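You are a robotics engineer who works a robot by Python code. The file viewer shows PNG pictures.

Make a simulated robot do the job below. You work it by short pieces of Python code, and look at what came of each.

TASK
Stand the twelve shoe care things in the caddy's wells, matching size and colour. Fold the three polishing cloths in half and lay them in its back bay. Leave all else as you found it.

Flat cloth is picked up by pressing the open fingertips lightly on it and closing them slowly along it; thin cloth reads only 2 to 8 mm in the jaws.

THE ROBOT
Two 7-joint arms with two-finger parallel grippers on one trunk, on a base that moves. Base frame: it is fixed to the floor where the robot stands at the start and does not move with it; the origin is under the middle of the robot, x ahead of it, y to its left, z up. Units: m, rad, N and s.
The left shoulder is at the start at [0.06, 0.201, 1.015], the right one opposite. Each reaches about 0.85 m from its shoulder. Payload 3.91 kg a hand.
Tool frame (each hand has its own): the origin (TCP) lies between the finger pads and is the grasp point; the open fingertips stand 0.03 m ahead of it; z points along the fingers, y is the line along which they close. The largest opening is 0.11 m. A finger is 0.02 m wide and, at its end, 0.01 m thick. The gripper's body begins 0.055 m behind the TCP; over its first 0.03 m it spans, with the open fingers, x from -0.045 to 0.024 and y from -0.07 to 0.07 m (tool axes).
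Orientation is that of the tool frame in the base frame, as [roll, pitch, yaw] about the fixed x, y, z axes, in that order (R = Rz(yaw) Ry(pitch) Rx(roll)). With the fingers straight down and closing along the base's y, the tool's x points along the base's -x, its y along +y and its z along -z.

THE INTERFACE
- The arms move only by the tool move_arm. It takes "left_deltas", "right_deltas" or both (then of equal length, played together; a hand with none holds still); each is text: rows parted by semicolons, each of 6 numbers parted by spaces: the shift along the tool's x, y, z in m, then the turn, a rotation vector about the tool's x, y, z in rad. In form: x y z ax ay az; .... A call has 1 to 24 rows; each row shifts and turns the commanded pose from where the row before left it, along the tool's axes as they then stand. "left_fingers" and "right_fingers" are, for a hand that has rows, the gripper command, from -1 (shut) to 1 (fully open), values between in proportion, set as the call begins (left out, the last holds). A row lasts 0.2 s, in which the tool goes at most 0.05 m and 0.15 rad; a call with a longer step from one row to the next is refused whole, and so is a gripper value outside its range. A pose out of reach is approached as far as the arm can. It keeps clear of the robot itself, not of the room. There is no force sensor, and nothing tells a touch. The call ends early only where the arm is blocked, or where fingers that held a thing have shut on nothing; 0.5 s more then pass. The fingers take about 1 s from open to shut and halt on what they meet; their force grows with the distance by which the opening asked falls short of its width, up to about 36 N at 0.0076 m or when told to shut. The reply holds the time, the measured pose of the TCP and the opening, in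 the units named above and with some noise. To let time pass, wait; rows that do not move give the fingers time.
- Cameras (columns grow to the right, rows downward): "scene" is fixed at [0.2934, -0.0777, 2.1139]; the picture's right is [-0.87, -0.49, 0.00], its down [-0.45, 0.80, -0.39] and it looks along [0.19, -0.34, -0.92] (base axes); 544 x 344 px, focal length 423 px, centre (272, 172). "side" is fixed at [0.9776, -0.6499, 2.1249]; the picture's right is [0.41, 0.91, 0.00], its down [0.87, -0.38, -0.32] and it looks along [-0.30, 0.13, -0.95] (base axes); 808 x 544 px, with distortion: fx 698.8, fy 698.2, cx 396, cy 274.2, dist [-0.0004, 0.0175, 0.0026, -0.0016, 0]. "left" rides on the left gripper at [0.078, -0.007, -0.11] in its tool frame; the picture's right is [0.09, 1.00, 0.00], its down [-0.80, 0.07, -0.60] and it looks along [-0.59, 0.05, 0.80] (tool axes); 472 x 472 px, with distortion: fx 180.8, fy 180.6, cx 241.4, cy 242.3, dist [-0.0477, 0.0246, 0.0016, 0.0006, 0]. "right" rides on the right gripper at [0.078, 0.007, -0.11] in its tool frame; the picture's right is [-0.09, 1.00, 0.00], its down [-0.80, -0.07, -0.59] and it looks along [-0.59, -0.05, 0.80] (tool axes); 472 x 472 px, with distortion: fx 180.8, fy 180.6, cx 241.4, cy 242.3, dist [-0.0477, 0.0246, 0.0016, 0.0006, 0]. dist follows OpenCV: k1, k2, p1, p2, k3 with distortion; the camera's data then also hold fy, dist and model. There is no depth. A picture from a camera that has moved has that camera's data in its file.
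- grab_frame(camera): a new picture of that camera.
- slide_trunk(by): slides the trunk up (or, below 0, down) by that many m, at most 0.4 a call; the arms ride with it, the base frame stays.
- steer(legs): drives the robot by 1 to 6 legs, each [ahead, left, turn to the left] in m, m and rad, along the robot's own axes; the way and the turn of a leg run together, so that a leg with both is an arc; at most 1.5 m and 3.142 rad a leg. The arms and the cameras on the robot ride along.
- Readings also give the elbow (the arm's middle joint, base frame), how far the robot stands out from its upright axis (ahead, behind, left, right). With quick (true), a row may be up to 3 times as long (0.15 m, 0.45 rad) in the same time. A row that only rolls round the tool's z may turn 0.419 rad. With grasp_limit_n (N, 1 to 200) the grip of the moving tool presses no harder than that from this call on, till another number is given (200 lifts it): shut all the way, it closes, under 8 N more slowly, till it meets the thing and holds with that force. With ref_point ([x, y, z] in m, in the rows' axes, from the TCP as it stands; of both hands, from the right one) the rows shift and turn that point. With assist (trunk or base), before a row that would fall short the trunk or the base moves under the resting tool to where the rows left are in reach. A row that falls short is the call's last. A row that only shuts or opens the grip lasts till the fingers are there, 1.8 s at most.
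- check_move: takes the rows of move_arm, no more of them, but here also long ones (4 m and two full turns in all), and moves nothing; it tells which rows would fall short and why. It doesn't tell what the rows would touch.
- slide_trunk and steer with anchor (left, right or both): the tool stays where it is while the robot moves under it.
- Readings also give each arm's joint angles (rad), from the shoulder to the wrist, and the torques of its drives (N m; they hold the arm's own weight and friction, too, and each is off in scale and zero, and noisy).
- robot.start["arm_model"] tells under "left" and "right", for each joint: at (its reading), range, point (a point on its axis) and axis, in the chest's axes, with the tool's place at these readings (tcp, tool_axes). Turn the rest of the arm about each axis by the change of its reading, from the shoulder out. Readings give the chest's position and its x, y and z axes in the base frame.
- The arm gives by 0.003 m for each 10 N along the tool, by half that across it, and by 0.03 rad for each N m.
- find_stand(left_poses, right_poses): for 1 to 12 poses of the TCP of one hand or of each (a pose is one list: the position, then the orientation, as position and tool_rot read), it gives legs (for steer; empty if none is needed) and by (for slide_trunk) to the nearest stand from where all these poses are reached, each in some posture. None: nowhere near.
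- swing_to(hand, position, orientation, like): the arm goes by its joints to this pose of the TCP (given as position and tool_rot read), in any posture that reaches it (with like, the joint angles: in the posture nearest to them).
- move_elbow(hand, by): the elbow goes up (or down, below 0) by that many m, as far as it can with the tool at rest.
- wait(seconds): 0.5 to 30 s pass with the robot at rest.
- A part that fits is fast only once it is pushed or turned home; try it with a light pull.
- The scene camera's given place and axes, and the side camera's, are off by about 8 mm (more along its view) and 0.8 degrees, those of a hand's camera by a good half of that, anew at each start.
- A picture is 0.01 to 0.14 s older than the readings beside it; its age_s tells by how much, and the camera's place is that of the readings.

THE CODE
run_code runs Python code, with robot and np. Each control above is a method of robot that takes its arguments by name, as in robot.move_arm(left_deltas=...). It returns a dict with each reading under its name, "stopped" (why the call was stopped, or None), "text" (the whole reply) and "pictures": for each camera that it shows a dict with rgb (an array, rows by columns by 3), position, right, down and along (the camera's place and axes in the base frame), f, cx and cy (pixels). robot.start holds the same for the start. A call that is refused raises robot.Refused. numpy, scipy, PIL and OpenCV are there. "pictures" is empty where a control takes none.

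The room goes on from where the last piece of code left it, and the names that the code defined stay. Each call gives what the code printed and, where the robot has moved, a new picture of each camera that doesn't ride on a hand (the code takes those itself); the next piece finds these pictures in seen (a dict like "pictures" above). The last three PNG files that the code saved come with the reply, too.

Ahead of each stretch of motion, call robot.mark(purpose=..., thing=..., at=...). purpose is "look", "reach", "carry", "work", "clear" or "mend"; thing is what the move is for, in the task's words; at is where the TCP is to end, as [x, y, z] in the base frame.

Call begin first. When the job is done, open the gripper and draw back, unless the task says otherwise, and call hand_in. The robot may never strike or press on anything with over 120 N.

Request:
begin()

```text
The code runs in /workdir/runs/start0.
clock: 0.0
left_position: [0.446, -0.0019, 1.037]
left_tool_rot: [3.14, 0.0, -3.142]
left_gripper_width: 0.11
left_joint angles: [-0.663, 0.59, -0.084, 1.433, -0.251, 1.325, 0.677]
left_joint torques: [-2.59, -8.32, 1.46, -6.45, 0.03, 0.03, -0.03]
left_elbow: [0.208, 0.189, 1.318]
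right_position: [0.1823, -0.5678, 1.056]
right_tool_rot: [3.14, -0.002, 3.142]
right_gripper_width: 0.11
right_joint angles: [0.757, -0.082, -0.342, 1.581, -0.188, 1.326, -1.084]
right_joint torques: [-1.31, -9.08, 0.81, -5.9, -0.01, -0.01, 0.07]
right_elbow: [0.04, -0.299, 1.338]
trunk travel left (down, up): [-0.459, 0.131]
robot x, y, heading: [0.0007, 0.0001, -0.004]
stands out: [0.5, 0.29, 0.3, 0.64]
chest position: [0.0012, -0.0011, 1.0145]
chest axes: [[1.0, 0.0, -0.0011], [0.0, 1.0, 0.0011], [0.0011, -0.0011, 1.0]]
at 0 s; pictures: scene, side
```

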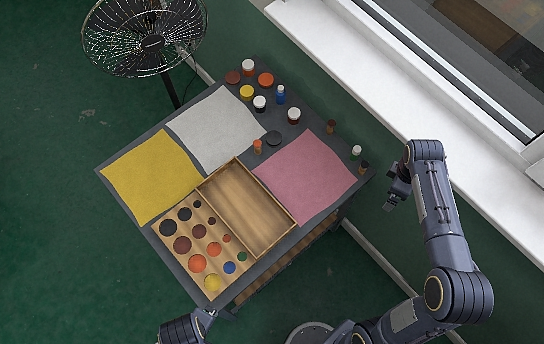

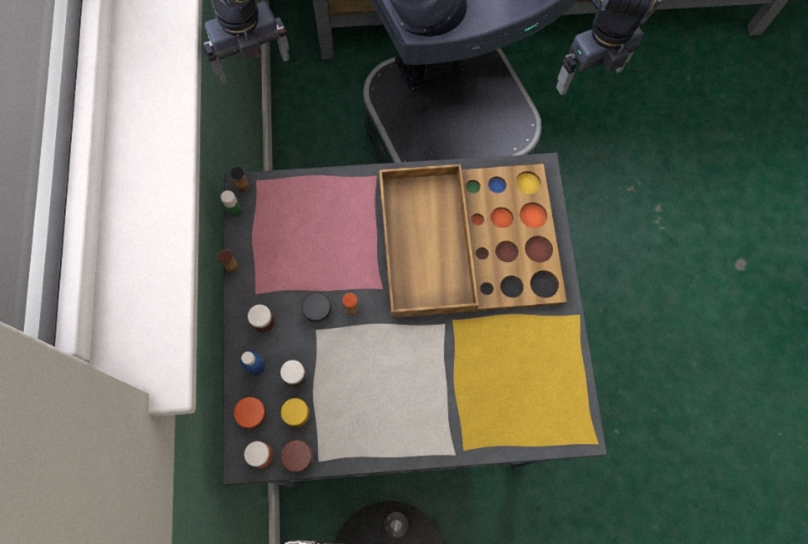

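```python
import cv2, json
from PIL import Image
st=robot.start
for k,v in st.items():
    if k not in('pictures','text'): print(k, v)
for k,p in st['pictures'].items():
    print(k,{a:b for a,b in p.items() if a!='rgb'})
def save(name,rgb,box=None,s=1):
    im=rgb if box is None else rgb[box[1]:box[3],box[0]:box[2]]
    im=cv2.resize(im,None,fx=s,fy=s,interpolation=cv2.INTER_CUBIC)
    Image.fromarray(im).save(name)
save('side0.png',st['pictures']['side']['rgb'],(200,130,620,500),3)
save('scene0.png',st['pictures']['scene']['rgb'],(80,40,400,330),4)
```

```text
stopped None
clock 0.0
left_position [0.446, -0.0019, 1.037]
left_tool_rot [3.14, 0.0, -3.142]
left_gripper_width 0.11
left_joint angles [-0.663, 0.59, -0.084, 1.433, -0.251, 1.325, 0.677]
left_joint torques [-2.59, -8.32, 1.46, -6.45, 0.03, 0.03, -0.03]
left_elbow [0.208, 0.189, 1.318]
right_position [0.1823, -0.5678, 1.056]
right_tool_rot [3.14, -0.002, 3.142]
right_gripper_width 0.11
right_joint angles [0.757, -0.082, -0.342, 1.581, -0.188, 1.326, -1.084]
right_joint torques [-1.31, -9.08, 0.81, -5.9, -0.01, -0.01, 0.07]
right_elbow [0.04, -0.299, 1.338]
trunk travel left (down, up) [-0.459, 0.131]
robot x, y, heading [0.0007, 0.0001, -0.004]
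stands out [0.5, 0.29, 0.3, 0.64]
chest position [0.0012, -0.0011, 1.0145]
chest axes [[1.0, 0.0, -0.0011], [0.0, 1.0, 0.0011], [0.0011, -0.0011, 1.0]]
arm_model {'left': {'at': [-0.6641, 0.59079, -0.0836, 1.43274, -0.25133, 1.32488, 0.67701], 'range': [[-2.25147, 2.25147], [-1.46608, 2.05949], [-2.56563, 2.56563], [0.03491, 2.6529], [-2.86234, 2.86234], [-2.00713, 2.00713], [-3.00197, 3.00197]], 'point': [[0.059, 0.1472, -0.1511], [0.0588, 0.2026, 0.0001], [0.1032, 0.1988, 0.0912], [0.2068, 0.1901, 0.3037], [0.2824, 0.1295, 0.2797], [0.443, 0.0007, 0.2287], [0.4432, 0.0006, 0.1587]], 'axis': [[-0.0011, 0.344, 0.939], [0.6166, 0.7394, -0.2702], [-0.4376, 0.0367, -0.8984], [0.5598, 0.793, -0.2403], [-0.7572, 0.6073, 0.2404], [0.6259, 0.7799, 0.0011], [-0.0031, 0.0011, 1.0]], 'slides': [False, False, False, False, False, False, False], 'tcp': [0.4436, 0.0004, 0.0237], 'tool_axes': [[-1.0, -0.0008, -0.0031], [-0.0008, 1.0, -0.0011], [0.0031, -0.0011, -1.0]]}, 'right': {'at': [0.75695, -0.08221, -0.34191, 1.58179, -0.18884, 1.32628, -1.08437], 'range': [[-2.25147, 2.25147], [-1.46608, 2.05949], [-2.56563, 2.56563], [0.03491, 2.6529], [-2.86234, 2.86234], [-2.00713, 2.00713], [-3.00197, 3.00197]], 'point': [[0.059, -0.1452, -0.1507], [0.0588, -0.2003, 0.0005], [0.0527, -0.2294, 0.0974], [0.0383, -0.2975, 0.3236], [0.0836, -0.3832, 0.2995], [0.1797, -0.5653, 0.2484], [0.1798, -0.5653, 0.1784]], 'axis': [[0.0011, 0.3418, -0.9398], [0.6864, 0.6832, 0.2493], [-0.0608, -0.2877, 0.9558], [0.8896, 0.4186, 0.1826], [0.4533, -0.8582, -0.241], [0.8843, 0.467, 0.0003], [0.0008, -0.0008, -1.0]], 'slides': [False, False, False, False, False, False, False], 'tcp': [0.1799, -0.5654, 0.0434], 'tool_axes': [[-1.0, 0.0006, -0.0008], [0.0006, 1.0, -0.0009], [0.0008, -0.0008, -1.0]]}}
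scene {'position': array([ 0.2934, -0.0777,  2.1139]), 'right': array([-0.8737, -0.4864,  0.    ]), 'down': array([-0.4474,  0.8037, -0.3924]), 'along': array([ 0.1909, -0.3429, -0.9198]), 'f': 423.2, 'cx': 272.0, 'cy': 172.0, 'age_s': 0.05}
right {'position': array([ 0.1043, -0.5606,  1.1664]), 'right': array([9.00e-02, 9.96e-01, 4.00e-04]), 'down': array([ 0.8021, -0.0727,  0.5927]), 'along': array([ 0.5903, -0.053 , -0.8055]), 'f': 180.8, 'cx': 241.4, 'cy': 242.3, 'fy': 180.6, 'dist': array([-0.0477,  0.0246,  0.0016,  0.0006,  0.    ]), 'model': 'radial', 'age_s': 0.015}
left {'position': array([ 0.3685, -0.0087,  1.1467]), 'right': array([-8.750e-02,  9.962e-01,  2.000e-04]), 'down': array([0.801 , 0.0702, 0.5946]), 'along': array([ 0.5924,  0.0521, -0.804 ]), 'f': 180.8, 'cx': 241.4, 'cy': 242.3, 'fy': 180.6, 'dist': array([-0.0477,  0.0246,  0.0016,  0.0006,  0.    ]), 'model': 'radial', 'age_s': 0.043}
side {'position': array([ 0.9776, -0.6499,  2.1249]), 'right': array([0.4051, 0.9143, 0.    ]), 'down': array([ 0.8651, -0.3833, -0.3235]), 'along': array([-0.2958,  0.1311, -0.9462]), 'f': 698.8, 'cx': 396.0, 'cy': 274.2, 'fy': 698.2, 'dist': array([-0.0004,  0.0175,  0.0026, -0.0016,  0.    ]), 'model': 'radial', 'age_s': 0.084}
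at 0 s; pictures: side0.png, scene0.png
```

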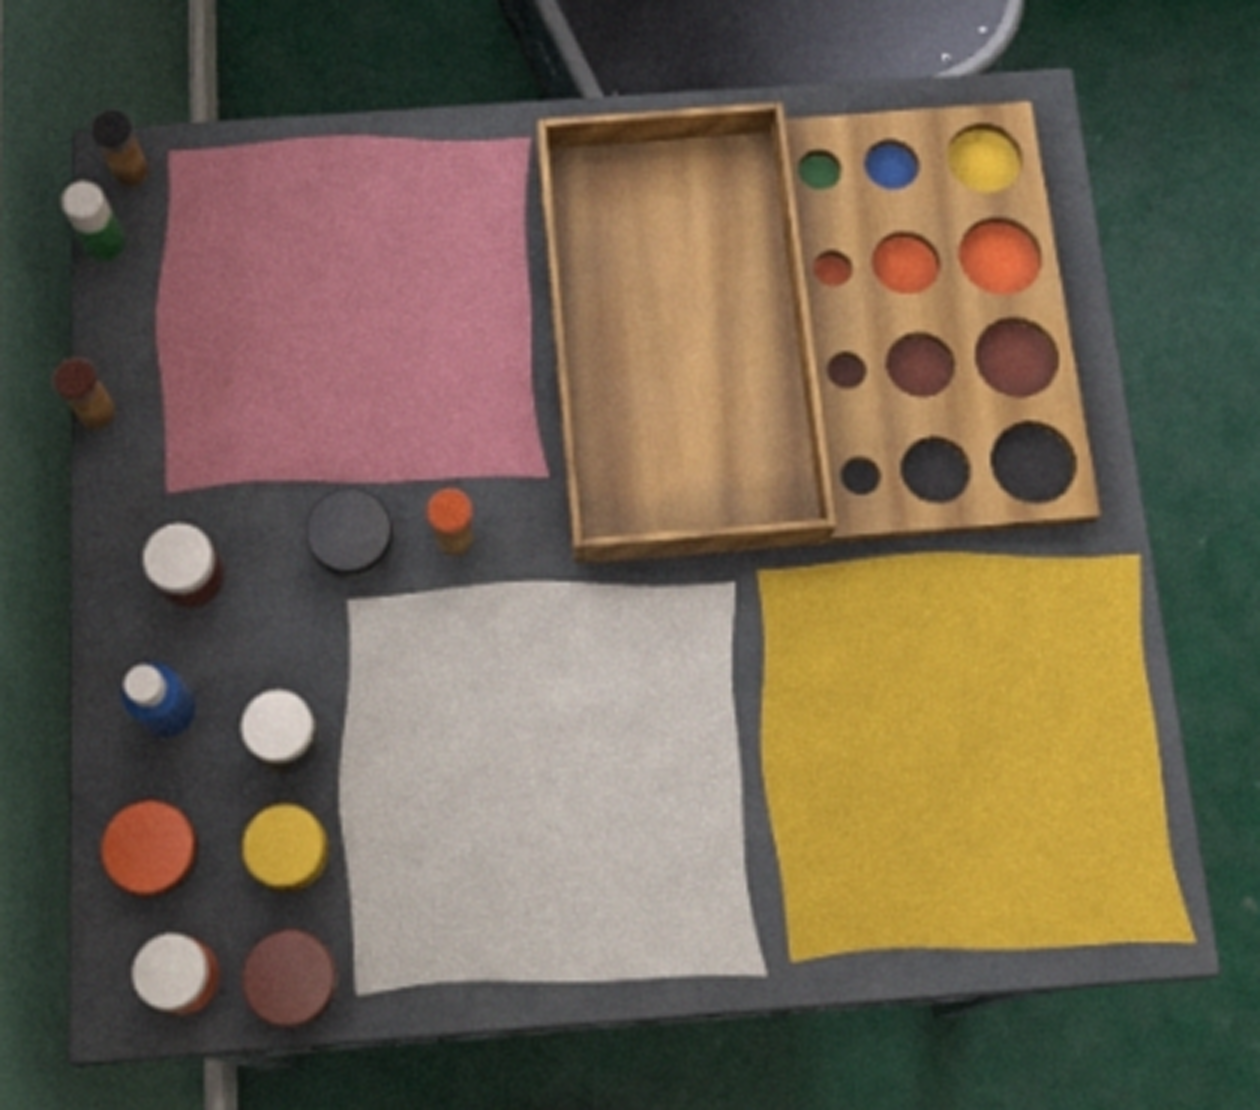

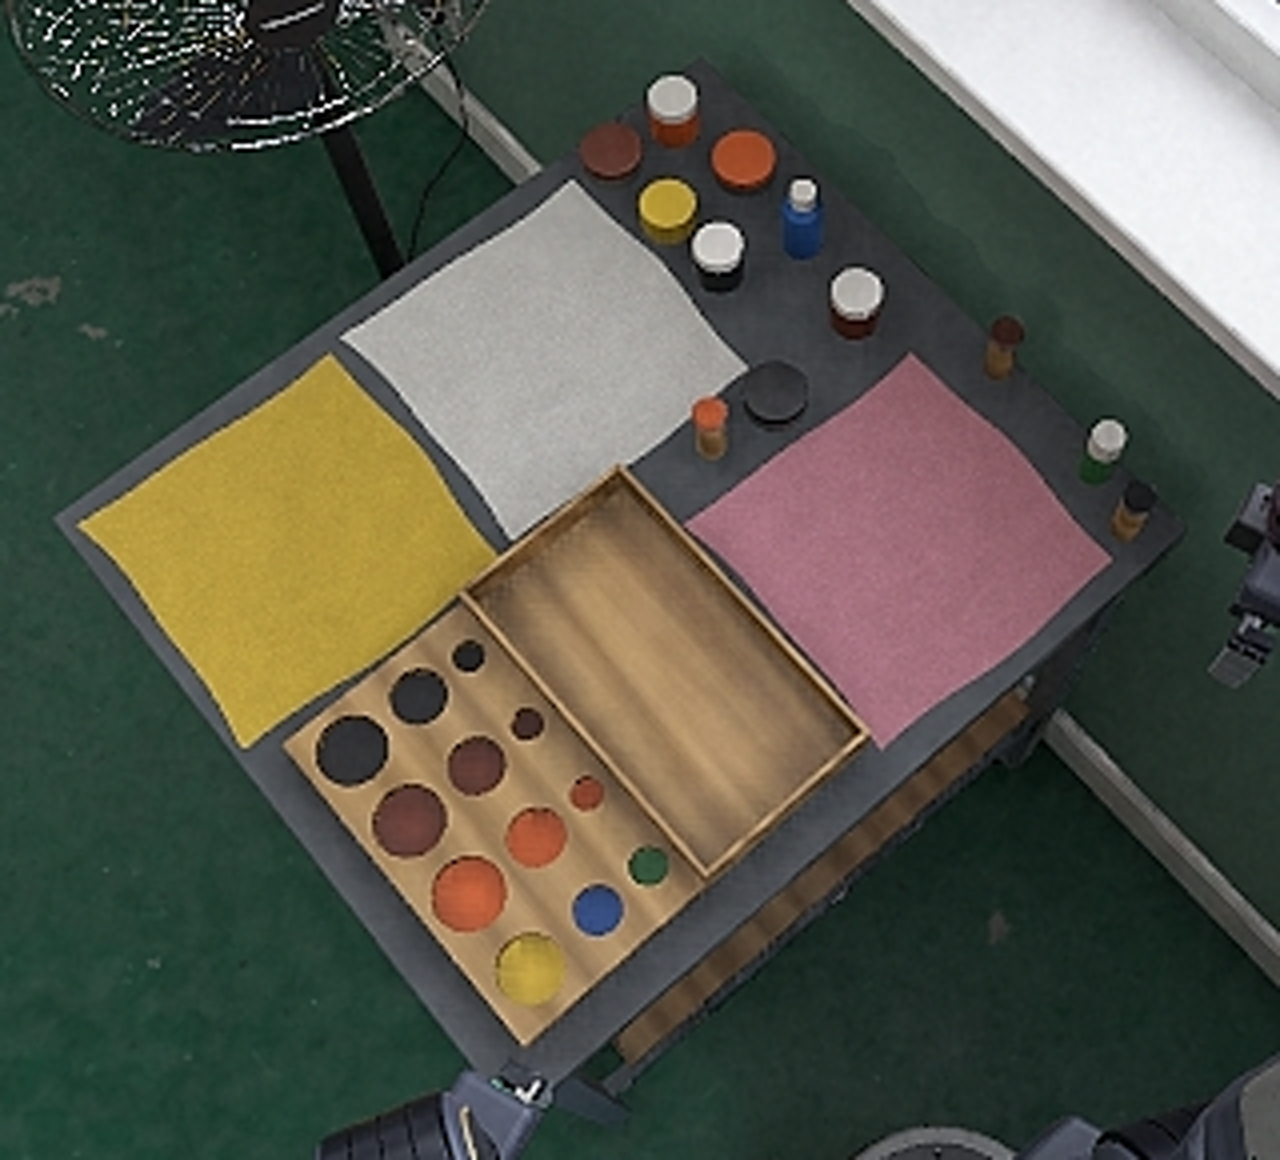

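```python
def grab(cam):
    r=robot.grab_frame(camera=cam)
    return r['pictures'][cam]
L0=grab('left'); R0=grab('right')
save('l0.png',L0['rgb'],None,2); save('r0.png',R0['rgb'],None,2)
r=robot.grab_frame(camera='side'); print(r.keys()); print(r['text'])
save('sidefull.png',r['pictures']['side']['rgb'],None,2)
```

```text
dict_keys(['stopped', 'text', 'taken', 'pictures'])
taken
at 0 s; pictures: l0.png, r0.png, sidefull.png
```

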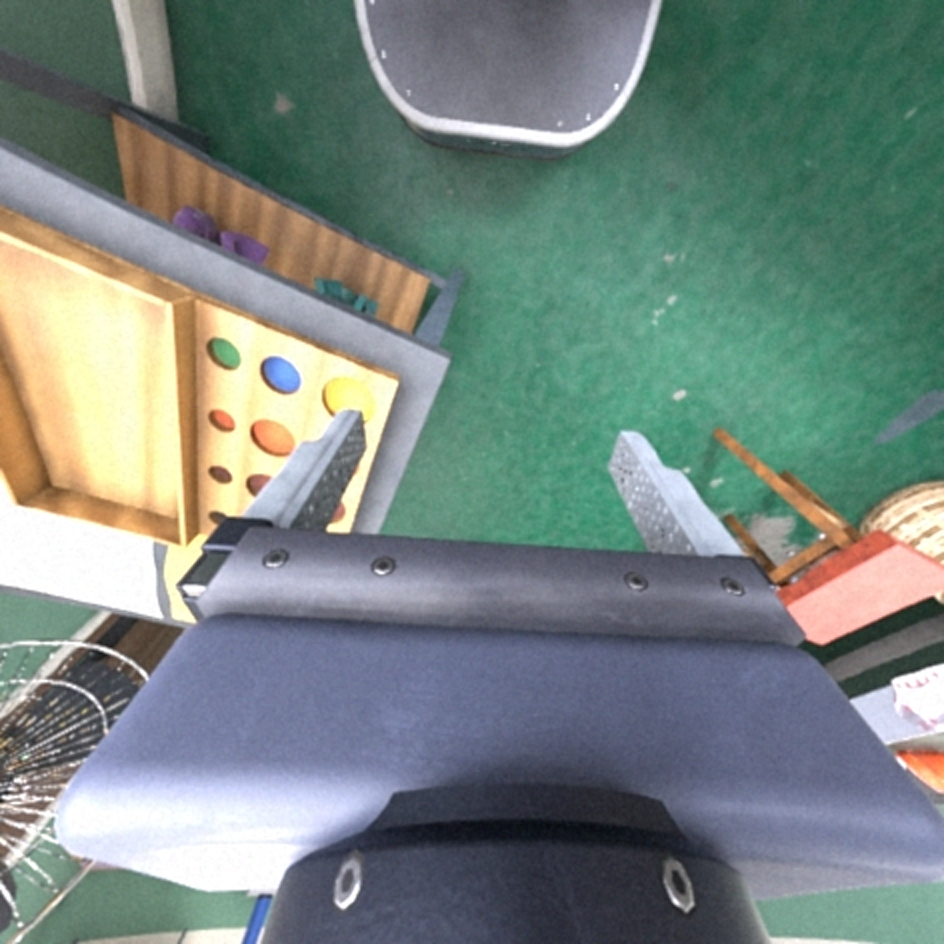

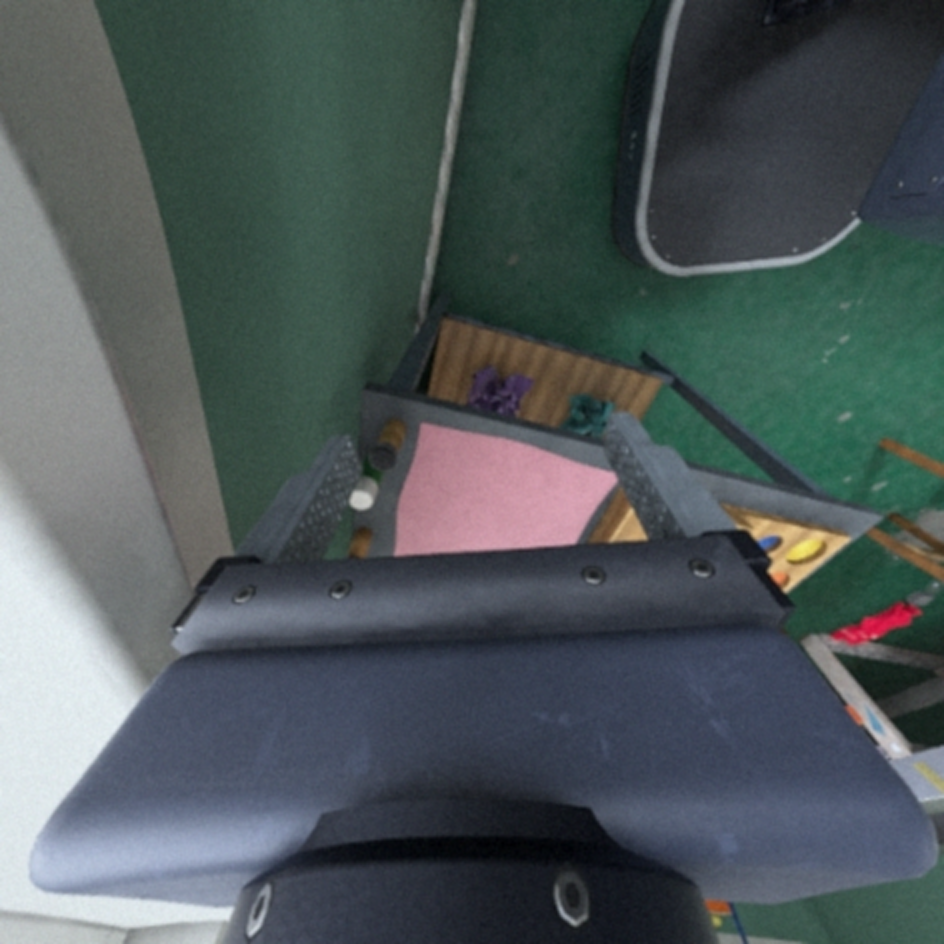

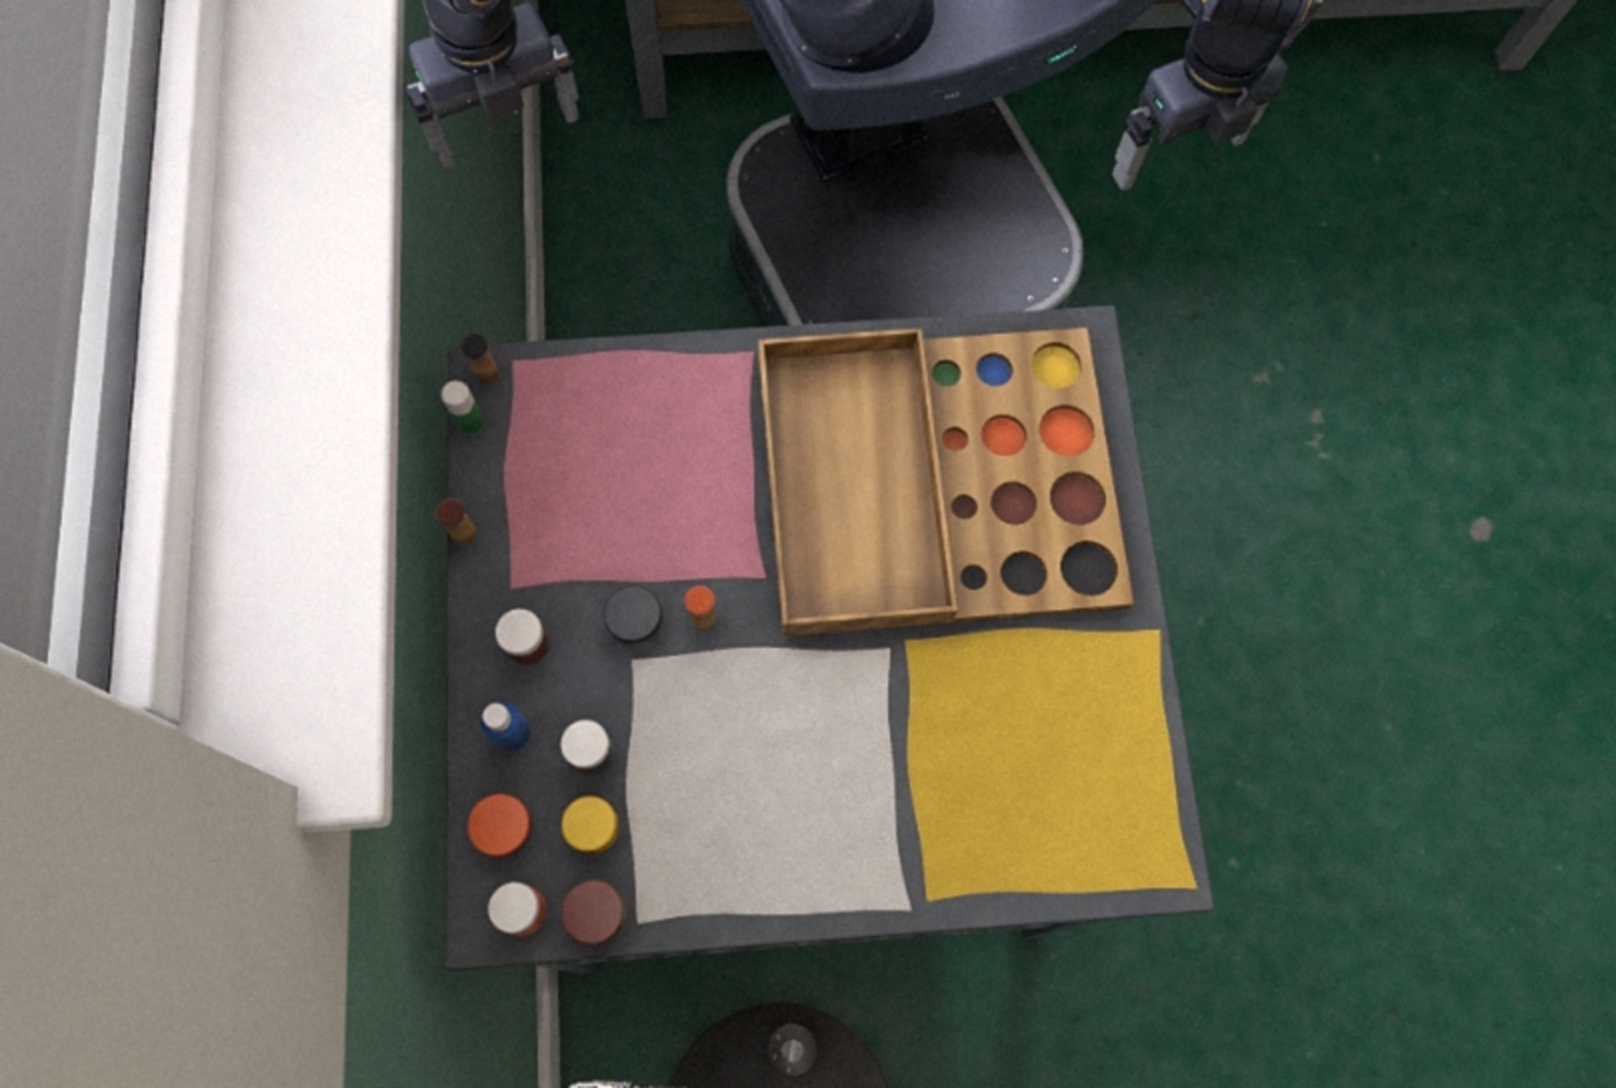

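```python
from scipy.spatial.transform import Rotation as Rot
from scipy.optimize import least_squares
np.set_printoptions(precision=4,suppress=True,linewidth=160)
def camR(c):
    M=np.array([c['right'],c['down'],c['along']],float)
    U,_,Vt=np.linalg.svd(M); return U@Vt
def Kd(c):
    K=np.array([[c['f'],0,c['cx']],[0,c.get('fy',c['f']),c['cy']],[0,0,1.]])
    return K,np.array(c.get('dist',np.zeros(5)),float)
def proj(c,P):
    P=np.atleast_2d(np.array(P,float)); K,d=Kd(c)
    X=(P-c['position'])@camR(c).T
    x=X[:,0]/X[:,2]; y=X[:,1]/X[:,2]; r2=x*x+y*y
    k=1+d[0]*r2+d[1]*r2**2+d[4]*r2**3
    xd=x*k+2*d[2]*x*y+d[3]*(r2+2*x*x); yd=y*k+d[2]*(r2+2*y*y)+2*d[3]*x*y
    return np.stack([K[0,0]*xd+K[0,2],K[1,1]*yd+K[1,2]],1)
def rays(c,uv):
    uv=np.atleast_2d(np.array(uv,float)); K,d=Kd(c)
    n=cv2.undistortPointsIter(uv.reshape(-1,1,2),K,d,None,None,(cv2.TERM_CRITERIA_COUNT,50,1e-9)).reshape(-1,2)
    v=np.c_[n,np.ones(len(n))]@camR(c); return v/np.linalg.norm(v,axis=1,keepdims=True)
def onz(c,uv,z):
    v=rays(c,uv); t=(z-c['position'][2])/v[:,2]; return c['position']+v*t[:,None]
def tri(obs):
    A=np.zeros((3,3)); b=np.zeros(3)
    for c,uv in obs:
        v=rays(c,uv)[0]; M=np.eye(3)-np.outer(v,v); A+=M; b+=M@c['position']
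    P=np.linalg.solve(A,b)
    return P,[float(np.linalg.norm(proj(c,P)[0]-uv)) for c,uv in obs]
def avg(cam,n=8):
    ps=[grab(cam) for _ in range(n)]
    c=dict(ps[-1]); c['rgb']=np.mean([p['rgb'].astype(float) for p in ps],0).round().astype(np.uint8)
    for k in('position','right','down','along'): c[k]=np.mean([p[k] for p in ps],0)
    return c
S0=avg('side'); C0=avg('scene'); L0=avg('left'); R0=avg('right')
def view(name,c,box,s,pts=None,step=20,gamma=1.0):
    im=c['rgb'][box[1]:box[3],box[0]:box[2]]
    if gamma!=1: im=(255*(im/255.)**gamma).astype(np.uint8)
    im=np.ascontiguousarray(cv2.resize(im,None,fx=s,fy=s,interpolation=cv2.INTER_CUBIC))
    if step:
      for u in range((box[0]//step+1)*step,box[2],step):
        x=int((u-box[0]+.5)*s); cv2.line(im,(x,0),(x,8),(255,255,0),1); cv2.putText(im,str(u),(x-12,20),0,0.4,(255,255,0),1)
      for v in range((box[1]//step+1)*step,box[3],step):
        y=int((v-box[1]+.5)*s); cv2.line(im,(0,y),(8,y),(255,255,0),1); cv2.putText(im,str(v),(10,y+4),0,0.4,(255,255,0),1)
    if pts is not None:
        for p in pts: cv2.circle(im,(int(round((p[0]-box[0]+.5)*s-.5)),int(round((p[1]-box[1]+.5)*s-.5))),1,(0,255,255),-1)
    Image.fromarray(im).save(name)
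def sp(x,y): return np.array([200+x/3-.5+0.5/3,130+y/3-.5+0.5/3])
def cp(x,y): return np.array([80+x/4-.5+0.5/4,40+y/4-.5+0.5/4])
pairs={'t_nl':((1073,68),None),'t_fl':((1218,973),(55,518)),'t_fr':((71,1061),(697,58)),'t_nr':((74,131),(1186,528)),
'y1':((1141,555),(243,748)),'y2':((1196,942),(78,524)),'y3':((790,962),(331,353)),
'w2':((767,975),(341,338)),'w3':((357,995),(572,180)),'w4':((348,600),(748,369)),'w1':((735,583),(511,538)),
'p1':((531,138),(882,750)),'p2':((549,476),(686,524)),'p3':((167,492),(911,352)),'p4':((169,151),(1112,560)),
'c_nl':((1031,101),(526,1044)),'c_fl':((1099,516),(283,744)),
'b_nl':((781,103),(706,879)),'b_fl':((834,528),(460,594)),'b_fr':((574,547),(620,464)),'b_nr':((538,120),(870,733)),
'W_y':((984,158),(530,969)),'W_bl':((891,164),(598,910)),'W_g':((819,170),(648,866)),
'W_o3':((1000,256),(469,893)),'W_o2':((906,262),(536,837)),'W_o1':((832,268),(587,793)),
'W_b3':((1017,357),(409,820)),'W_b2':((920,364),(476,765)),'W_b1':((846,369),(527,723)),
'W_k3':((1033,461),(352,750)),'W_k2':((935,469),(418,696)),'W_k1':((860,475),(468,656)),
'dk':((113,130),(1140,495)),'g':((85,201),(1108,433)),'db':((75,377),(1008,329)),'do':((450,509),(710,410)),
'tk':((349,530),(776,389)),'jb':((179,557),(857,289)),'bl':((144,683),(803,190)),'jk':((277,725),(718,242)),'to':((148,847),(744,155)),'ty':((284,845),(668,201)),'jo':((171,972),(672,95)),'tb':((288,977),(611,148))}
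for k,(a,b) in pairs.items():
    if b is None: continue
    P,e=tri([(S0,sp(*a)),(C0,cp(*b))]); print(k,P,np.round(e,1))
view('a.png',S0,(210,150,400,330),6,gamma=0.7); view('b.png',C0,(210,45,385,200),7,gamma=0.7); view('c.png',L0,(0,60,240,320),4)
```

```text
t_fl [ 1.0401 -0.2745  0.8874] [4.7 2.6]
t_fr [ 0.8181 -0.892   0.9069] [1.  0.4]
t_nr [ 0.2602 -0.7006  0.8817] [1.2 0.8]
y1 [ 0.8025 -0.194   0.8828] [3.7 2.3]
y2 [ 1.0196 -0.2786  0.8902] [4.5 2.5]
y3 [ 0.9341 -0.4993  0.8933] [3.1 1.7]
w2 [ 0.9351 -0.5146  0.8934] [3.  1.6]
w3 [ 0.8495 -0.7338  0.9   ] [1.4 0.7]
w4 [ 0.6312 -0.6533  0.8883] [1.5 0.8]
w1 [ 0.7182 -0.4328  0.8895] [2.6 1.5]
p1 [ 0.3859 -0.4254  0.8775] [2.  1.3]
p2 [ 0.607  -0.5101  0.8844] [1.4 0.8]
p3 [ 0.522  -0.7307  0.89  ] [0.8 0.5]
p4 [ 0.2996 -0.648   0.8812] [1.6 1. ]
c_nl [ 0.502  -0.1155  0.8937] [2.8 2. ]
c_fl [ 0.7726 -0.2101  0.8961] [3.9 2.5]
b_nl [ 0.4469 -0.2726  0.9146] [3.2 2.2]
b_fl [ 0.7174 -0.368   0.916 ] [3.  1.8]
b_fr [ 0.6664 -0.5171  0.9229] [2.5 1.4]
b_nr [ 0.3957 -0.4224  0.9173] [2.7 1.8]
W_y [ 0.5264 -0.1611  0.8915] [3.4 2.4]
W_bl [ 0.5061 -0.2194  0.8926] [3.2 2.2]
W_g [ 0.491  -0.2641  0.8922] [3.2 2.2]
W_o3 [ 0.593  -0.1847  0.8934] [3.4 2.3]
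W_o2 [ 0.5726 -0.2422  0.8942] [3.3 2.2]
W_o1 [ 0.5574 -0.2878  0.8948] [3.1 2.1]
W_b3 [ 0.6595 -0.2078  0.8957] [3.5 2.3]
W_b2 [ 0.6393 -0.266   0.8962] [3.5 2.2]
W_b1 [ 0.6236 -0.3109  0.8976] [3.2 2. ]
W_k3 [ 0.725  -0.231   0.8972] [3.8 2.4]
W_k2 [ 0.7054 -0.2893  0.8983] [3.7 2.3]
W_k1 [ 0.6902 -0.3337  0.8987] [3.5 2.1]
dk [ 0.304  -0.6765  0.9434] [0.6 0.3]
g [ 0.3469 -0.7085  0.9504] [0.5 0.3]
db [ 0.4539 -0.7527  0.951 ] [0.3 0.2]
do [ 0.622  -0.5785  0.9508] [1.4 0.8]
tk [ 0.5969 -0.6372  0.9108] [1.1 0.6]
jb [ 0.5786 -0.7358  0.9354] [0.3 0.2]
bl [ 0.651  -0.7763  0.9707] [0.3 0.2]
jk [ 0.6965 -0.7182  0.9398] [0.8 0.4]
to [ 0.7269 -0.8121  0.9222] [0. 0.]
ty [ 0.7582 -0.7405  0.9247] [0.5 0.3]
jo [ 0.8006 -0.8203  0.9469] [0.1 0. ]
tb [ 0.8271 -0.764   0.9238] [1.  0.5]
at 0 s; pictures: a.png, b.png, c.png
```

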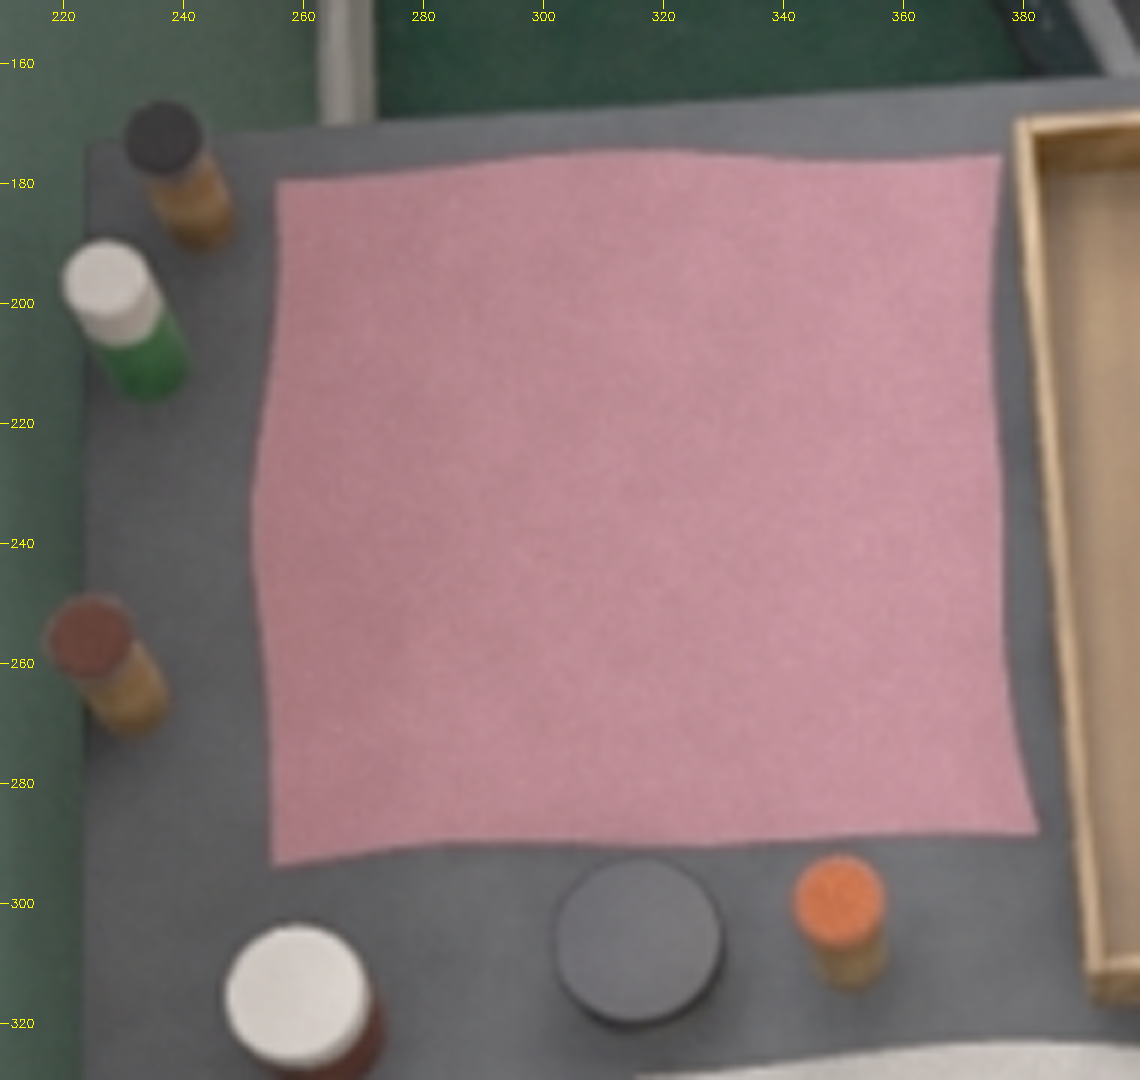

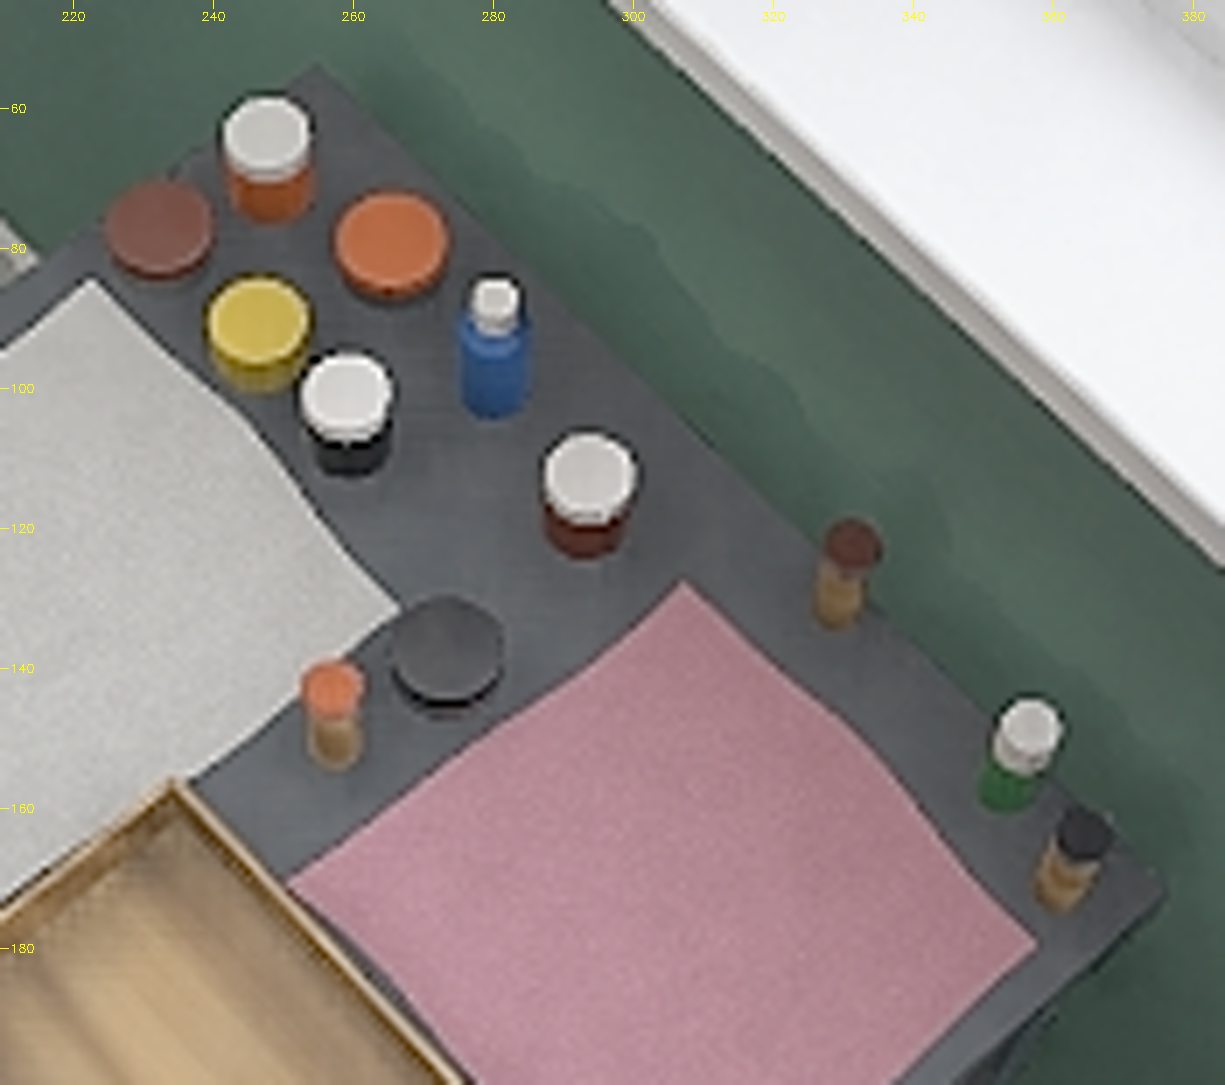

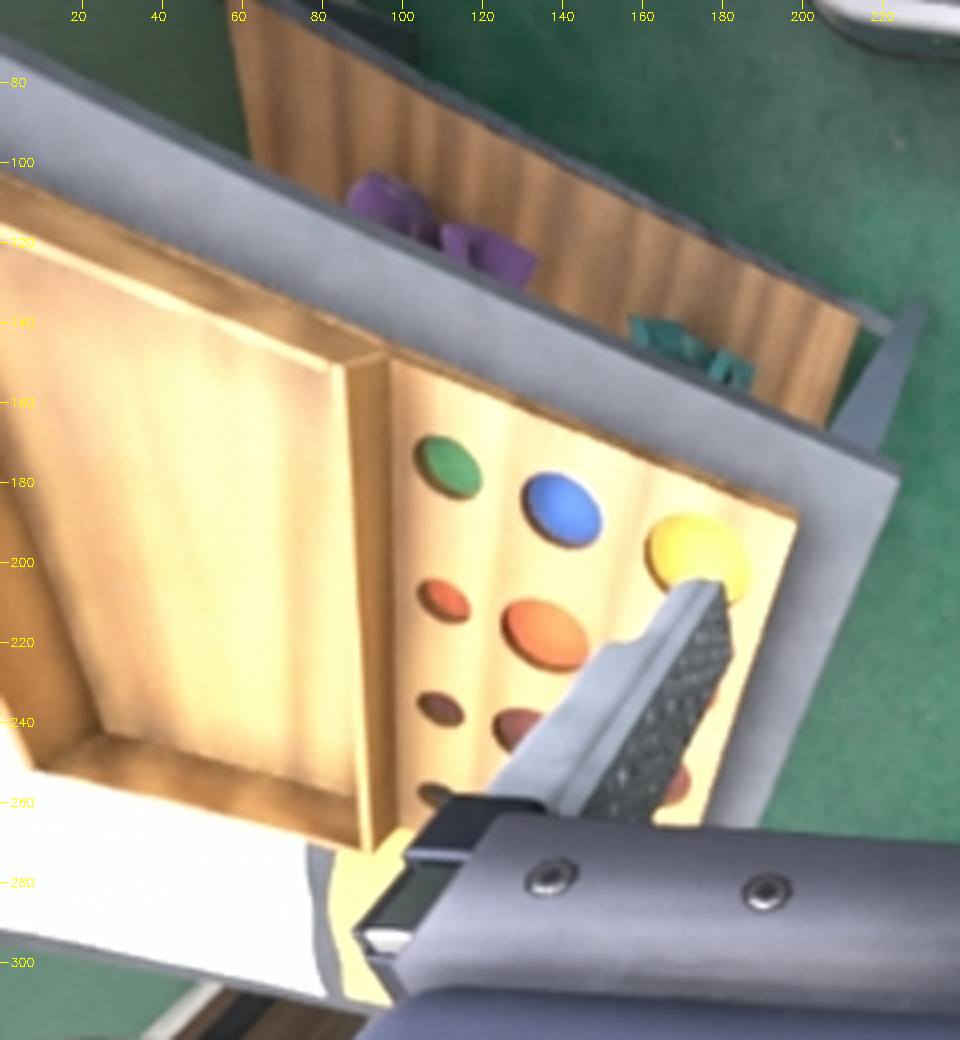

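```python
view('a.png',R0,(160,0,472,330),4,gamma=0.7); view('b.png',S0,(180,0,600,200),3,gamma=0.6); view('c.png',C0,(150,0,544,344),3,gamma=0.6)
```

```text
at 0 s; pictures: a.png, b.png, c.png
```

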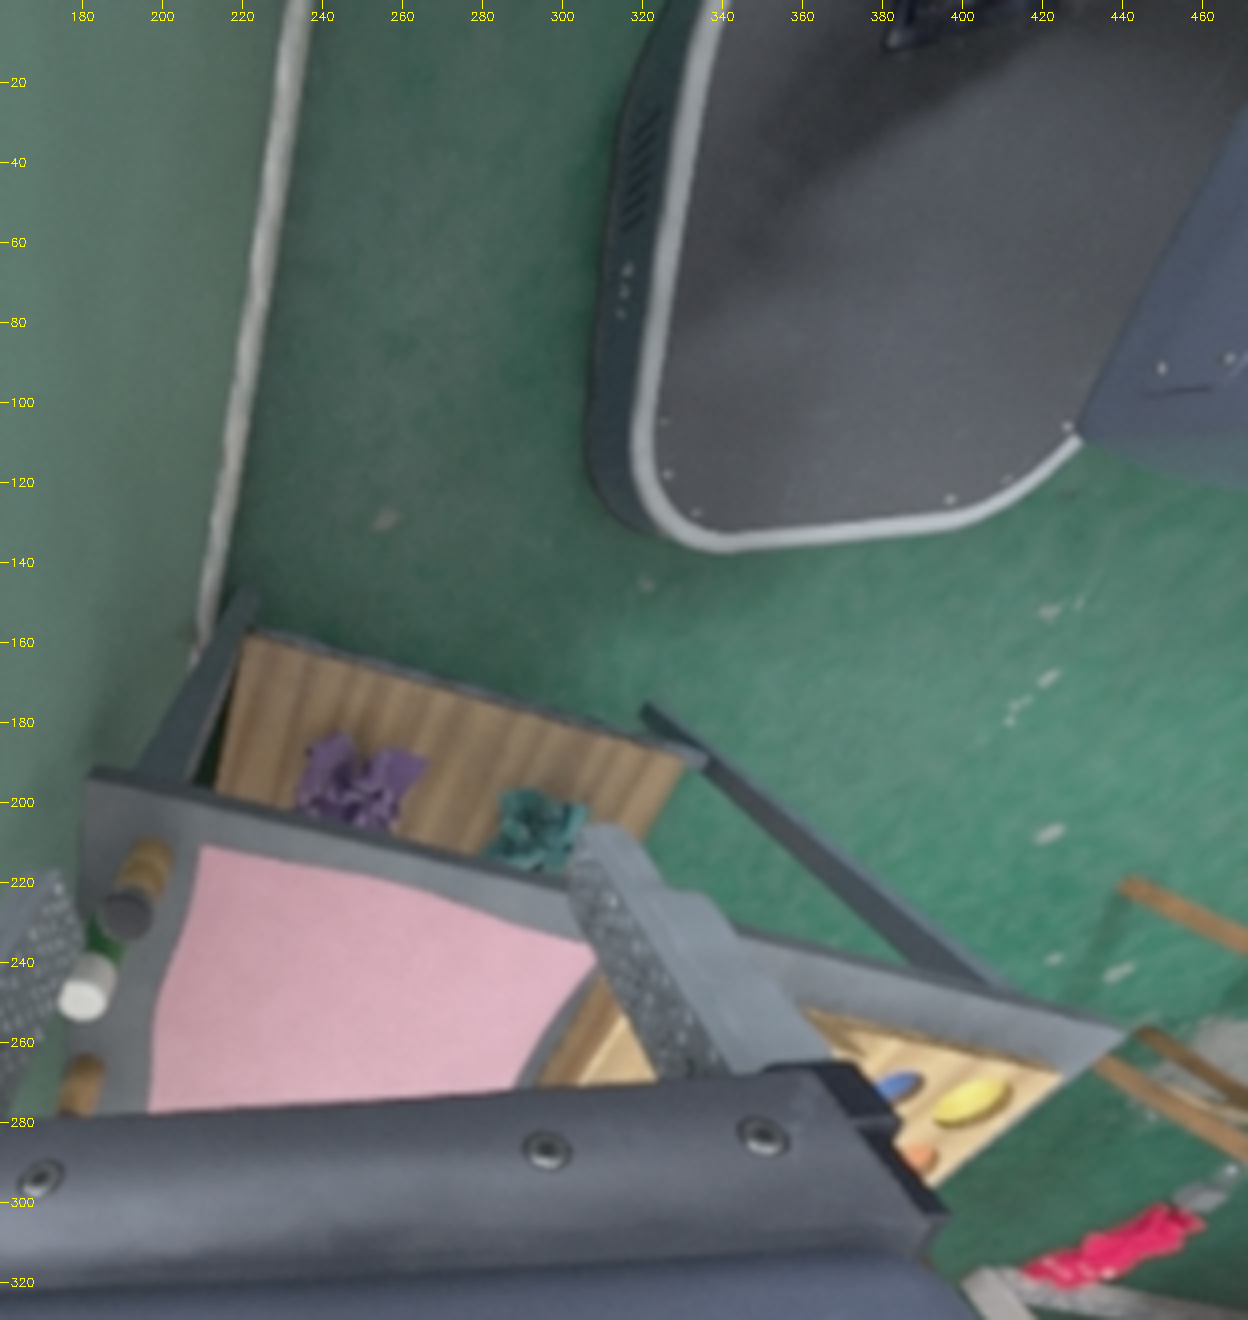

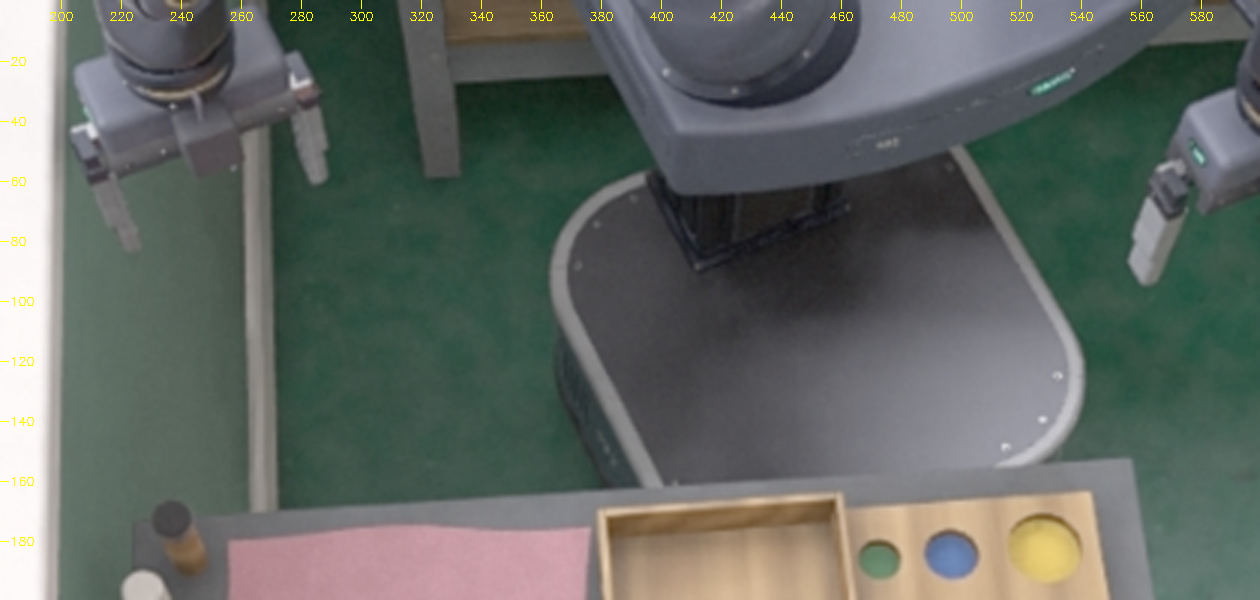

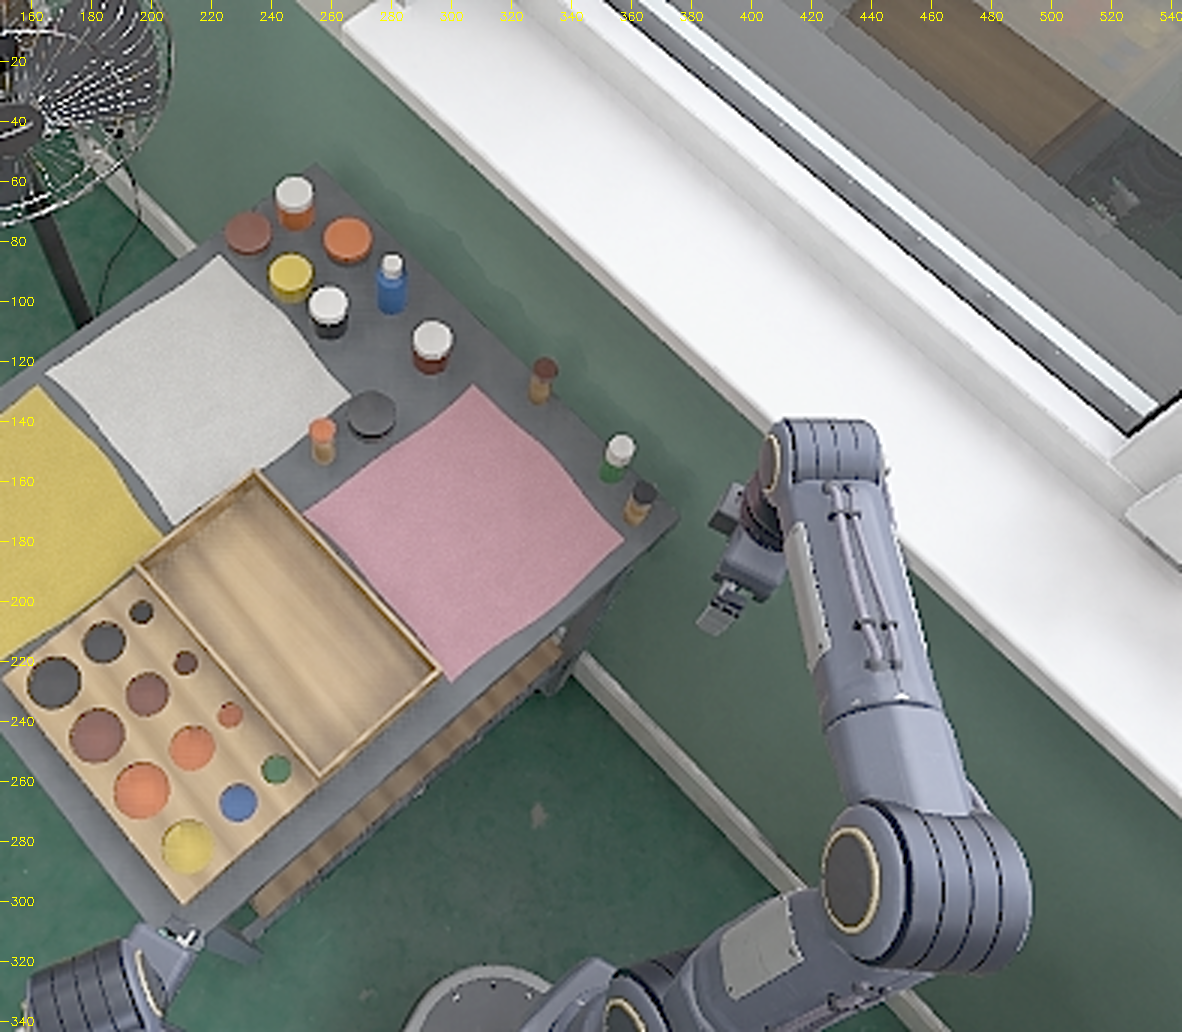

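```python
view('a.png',L0,(0,0,350,200),4,gamma=1); view('b.png',S0,(180,280,420,544),5,gamma=0.6); view('c.png',S0,(370,145,590,330),6,gamma=0.8)
```

```text
at 0 s; pictures: a.png, b.png, c.png
```

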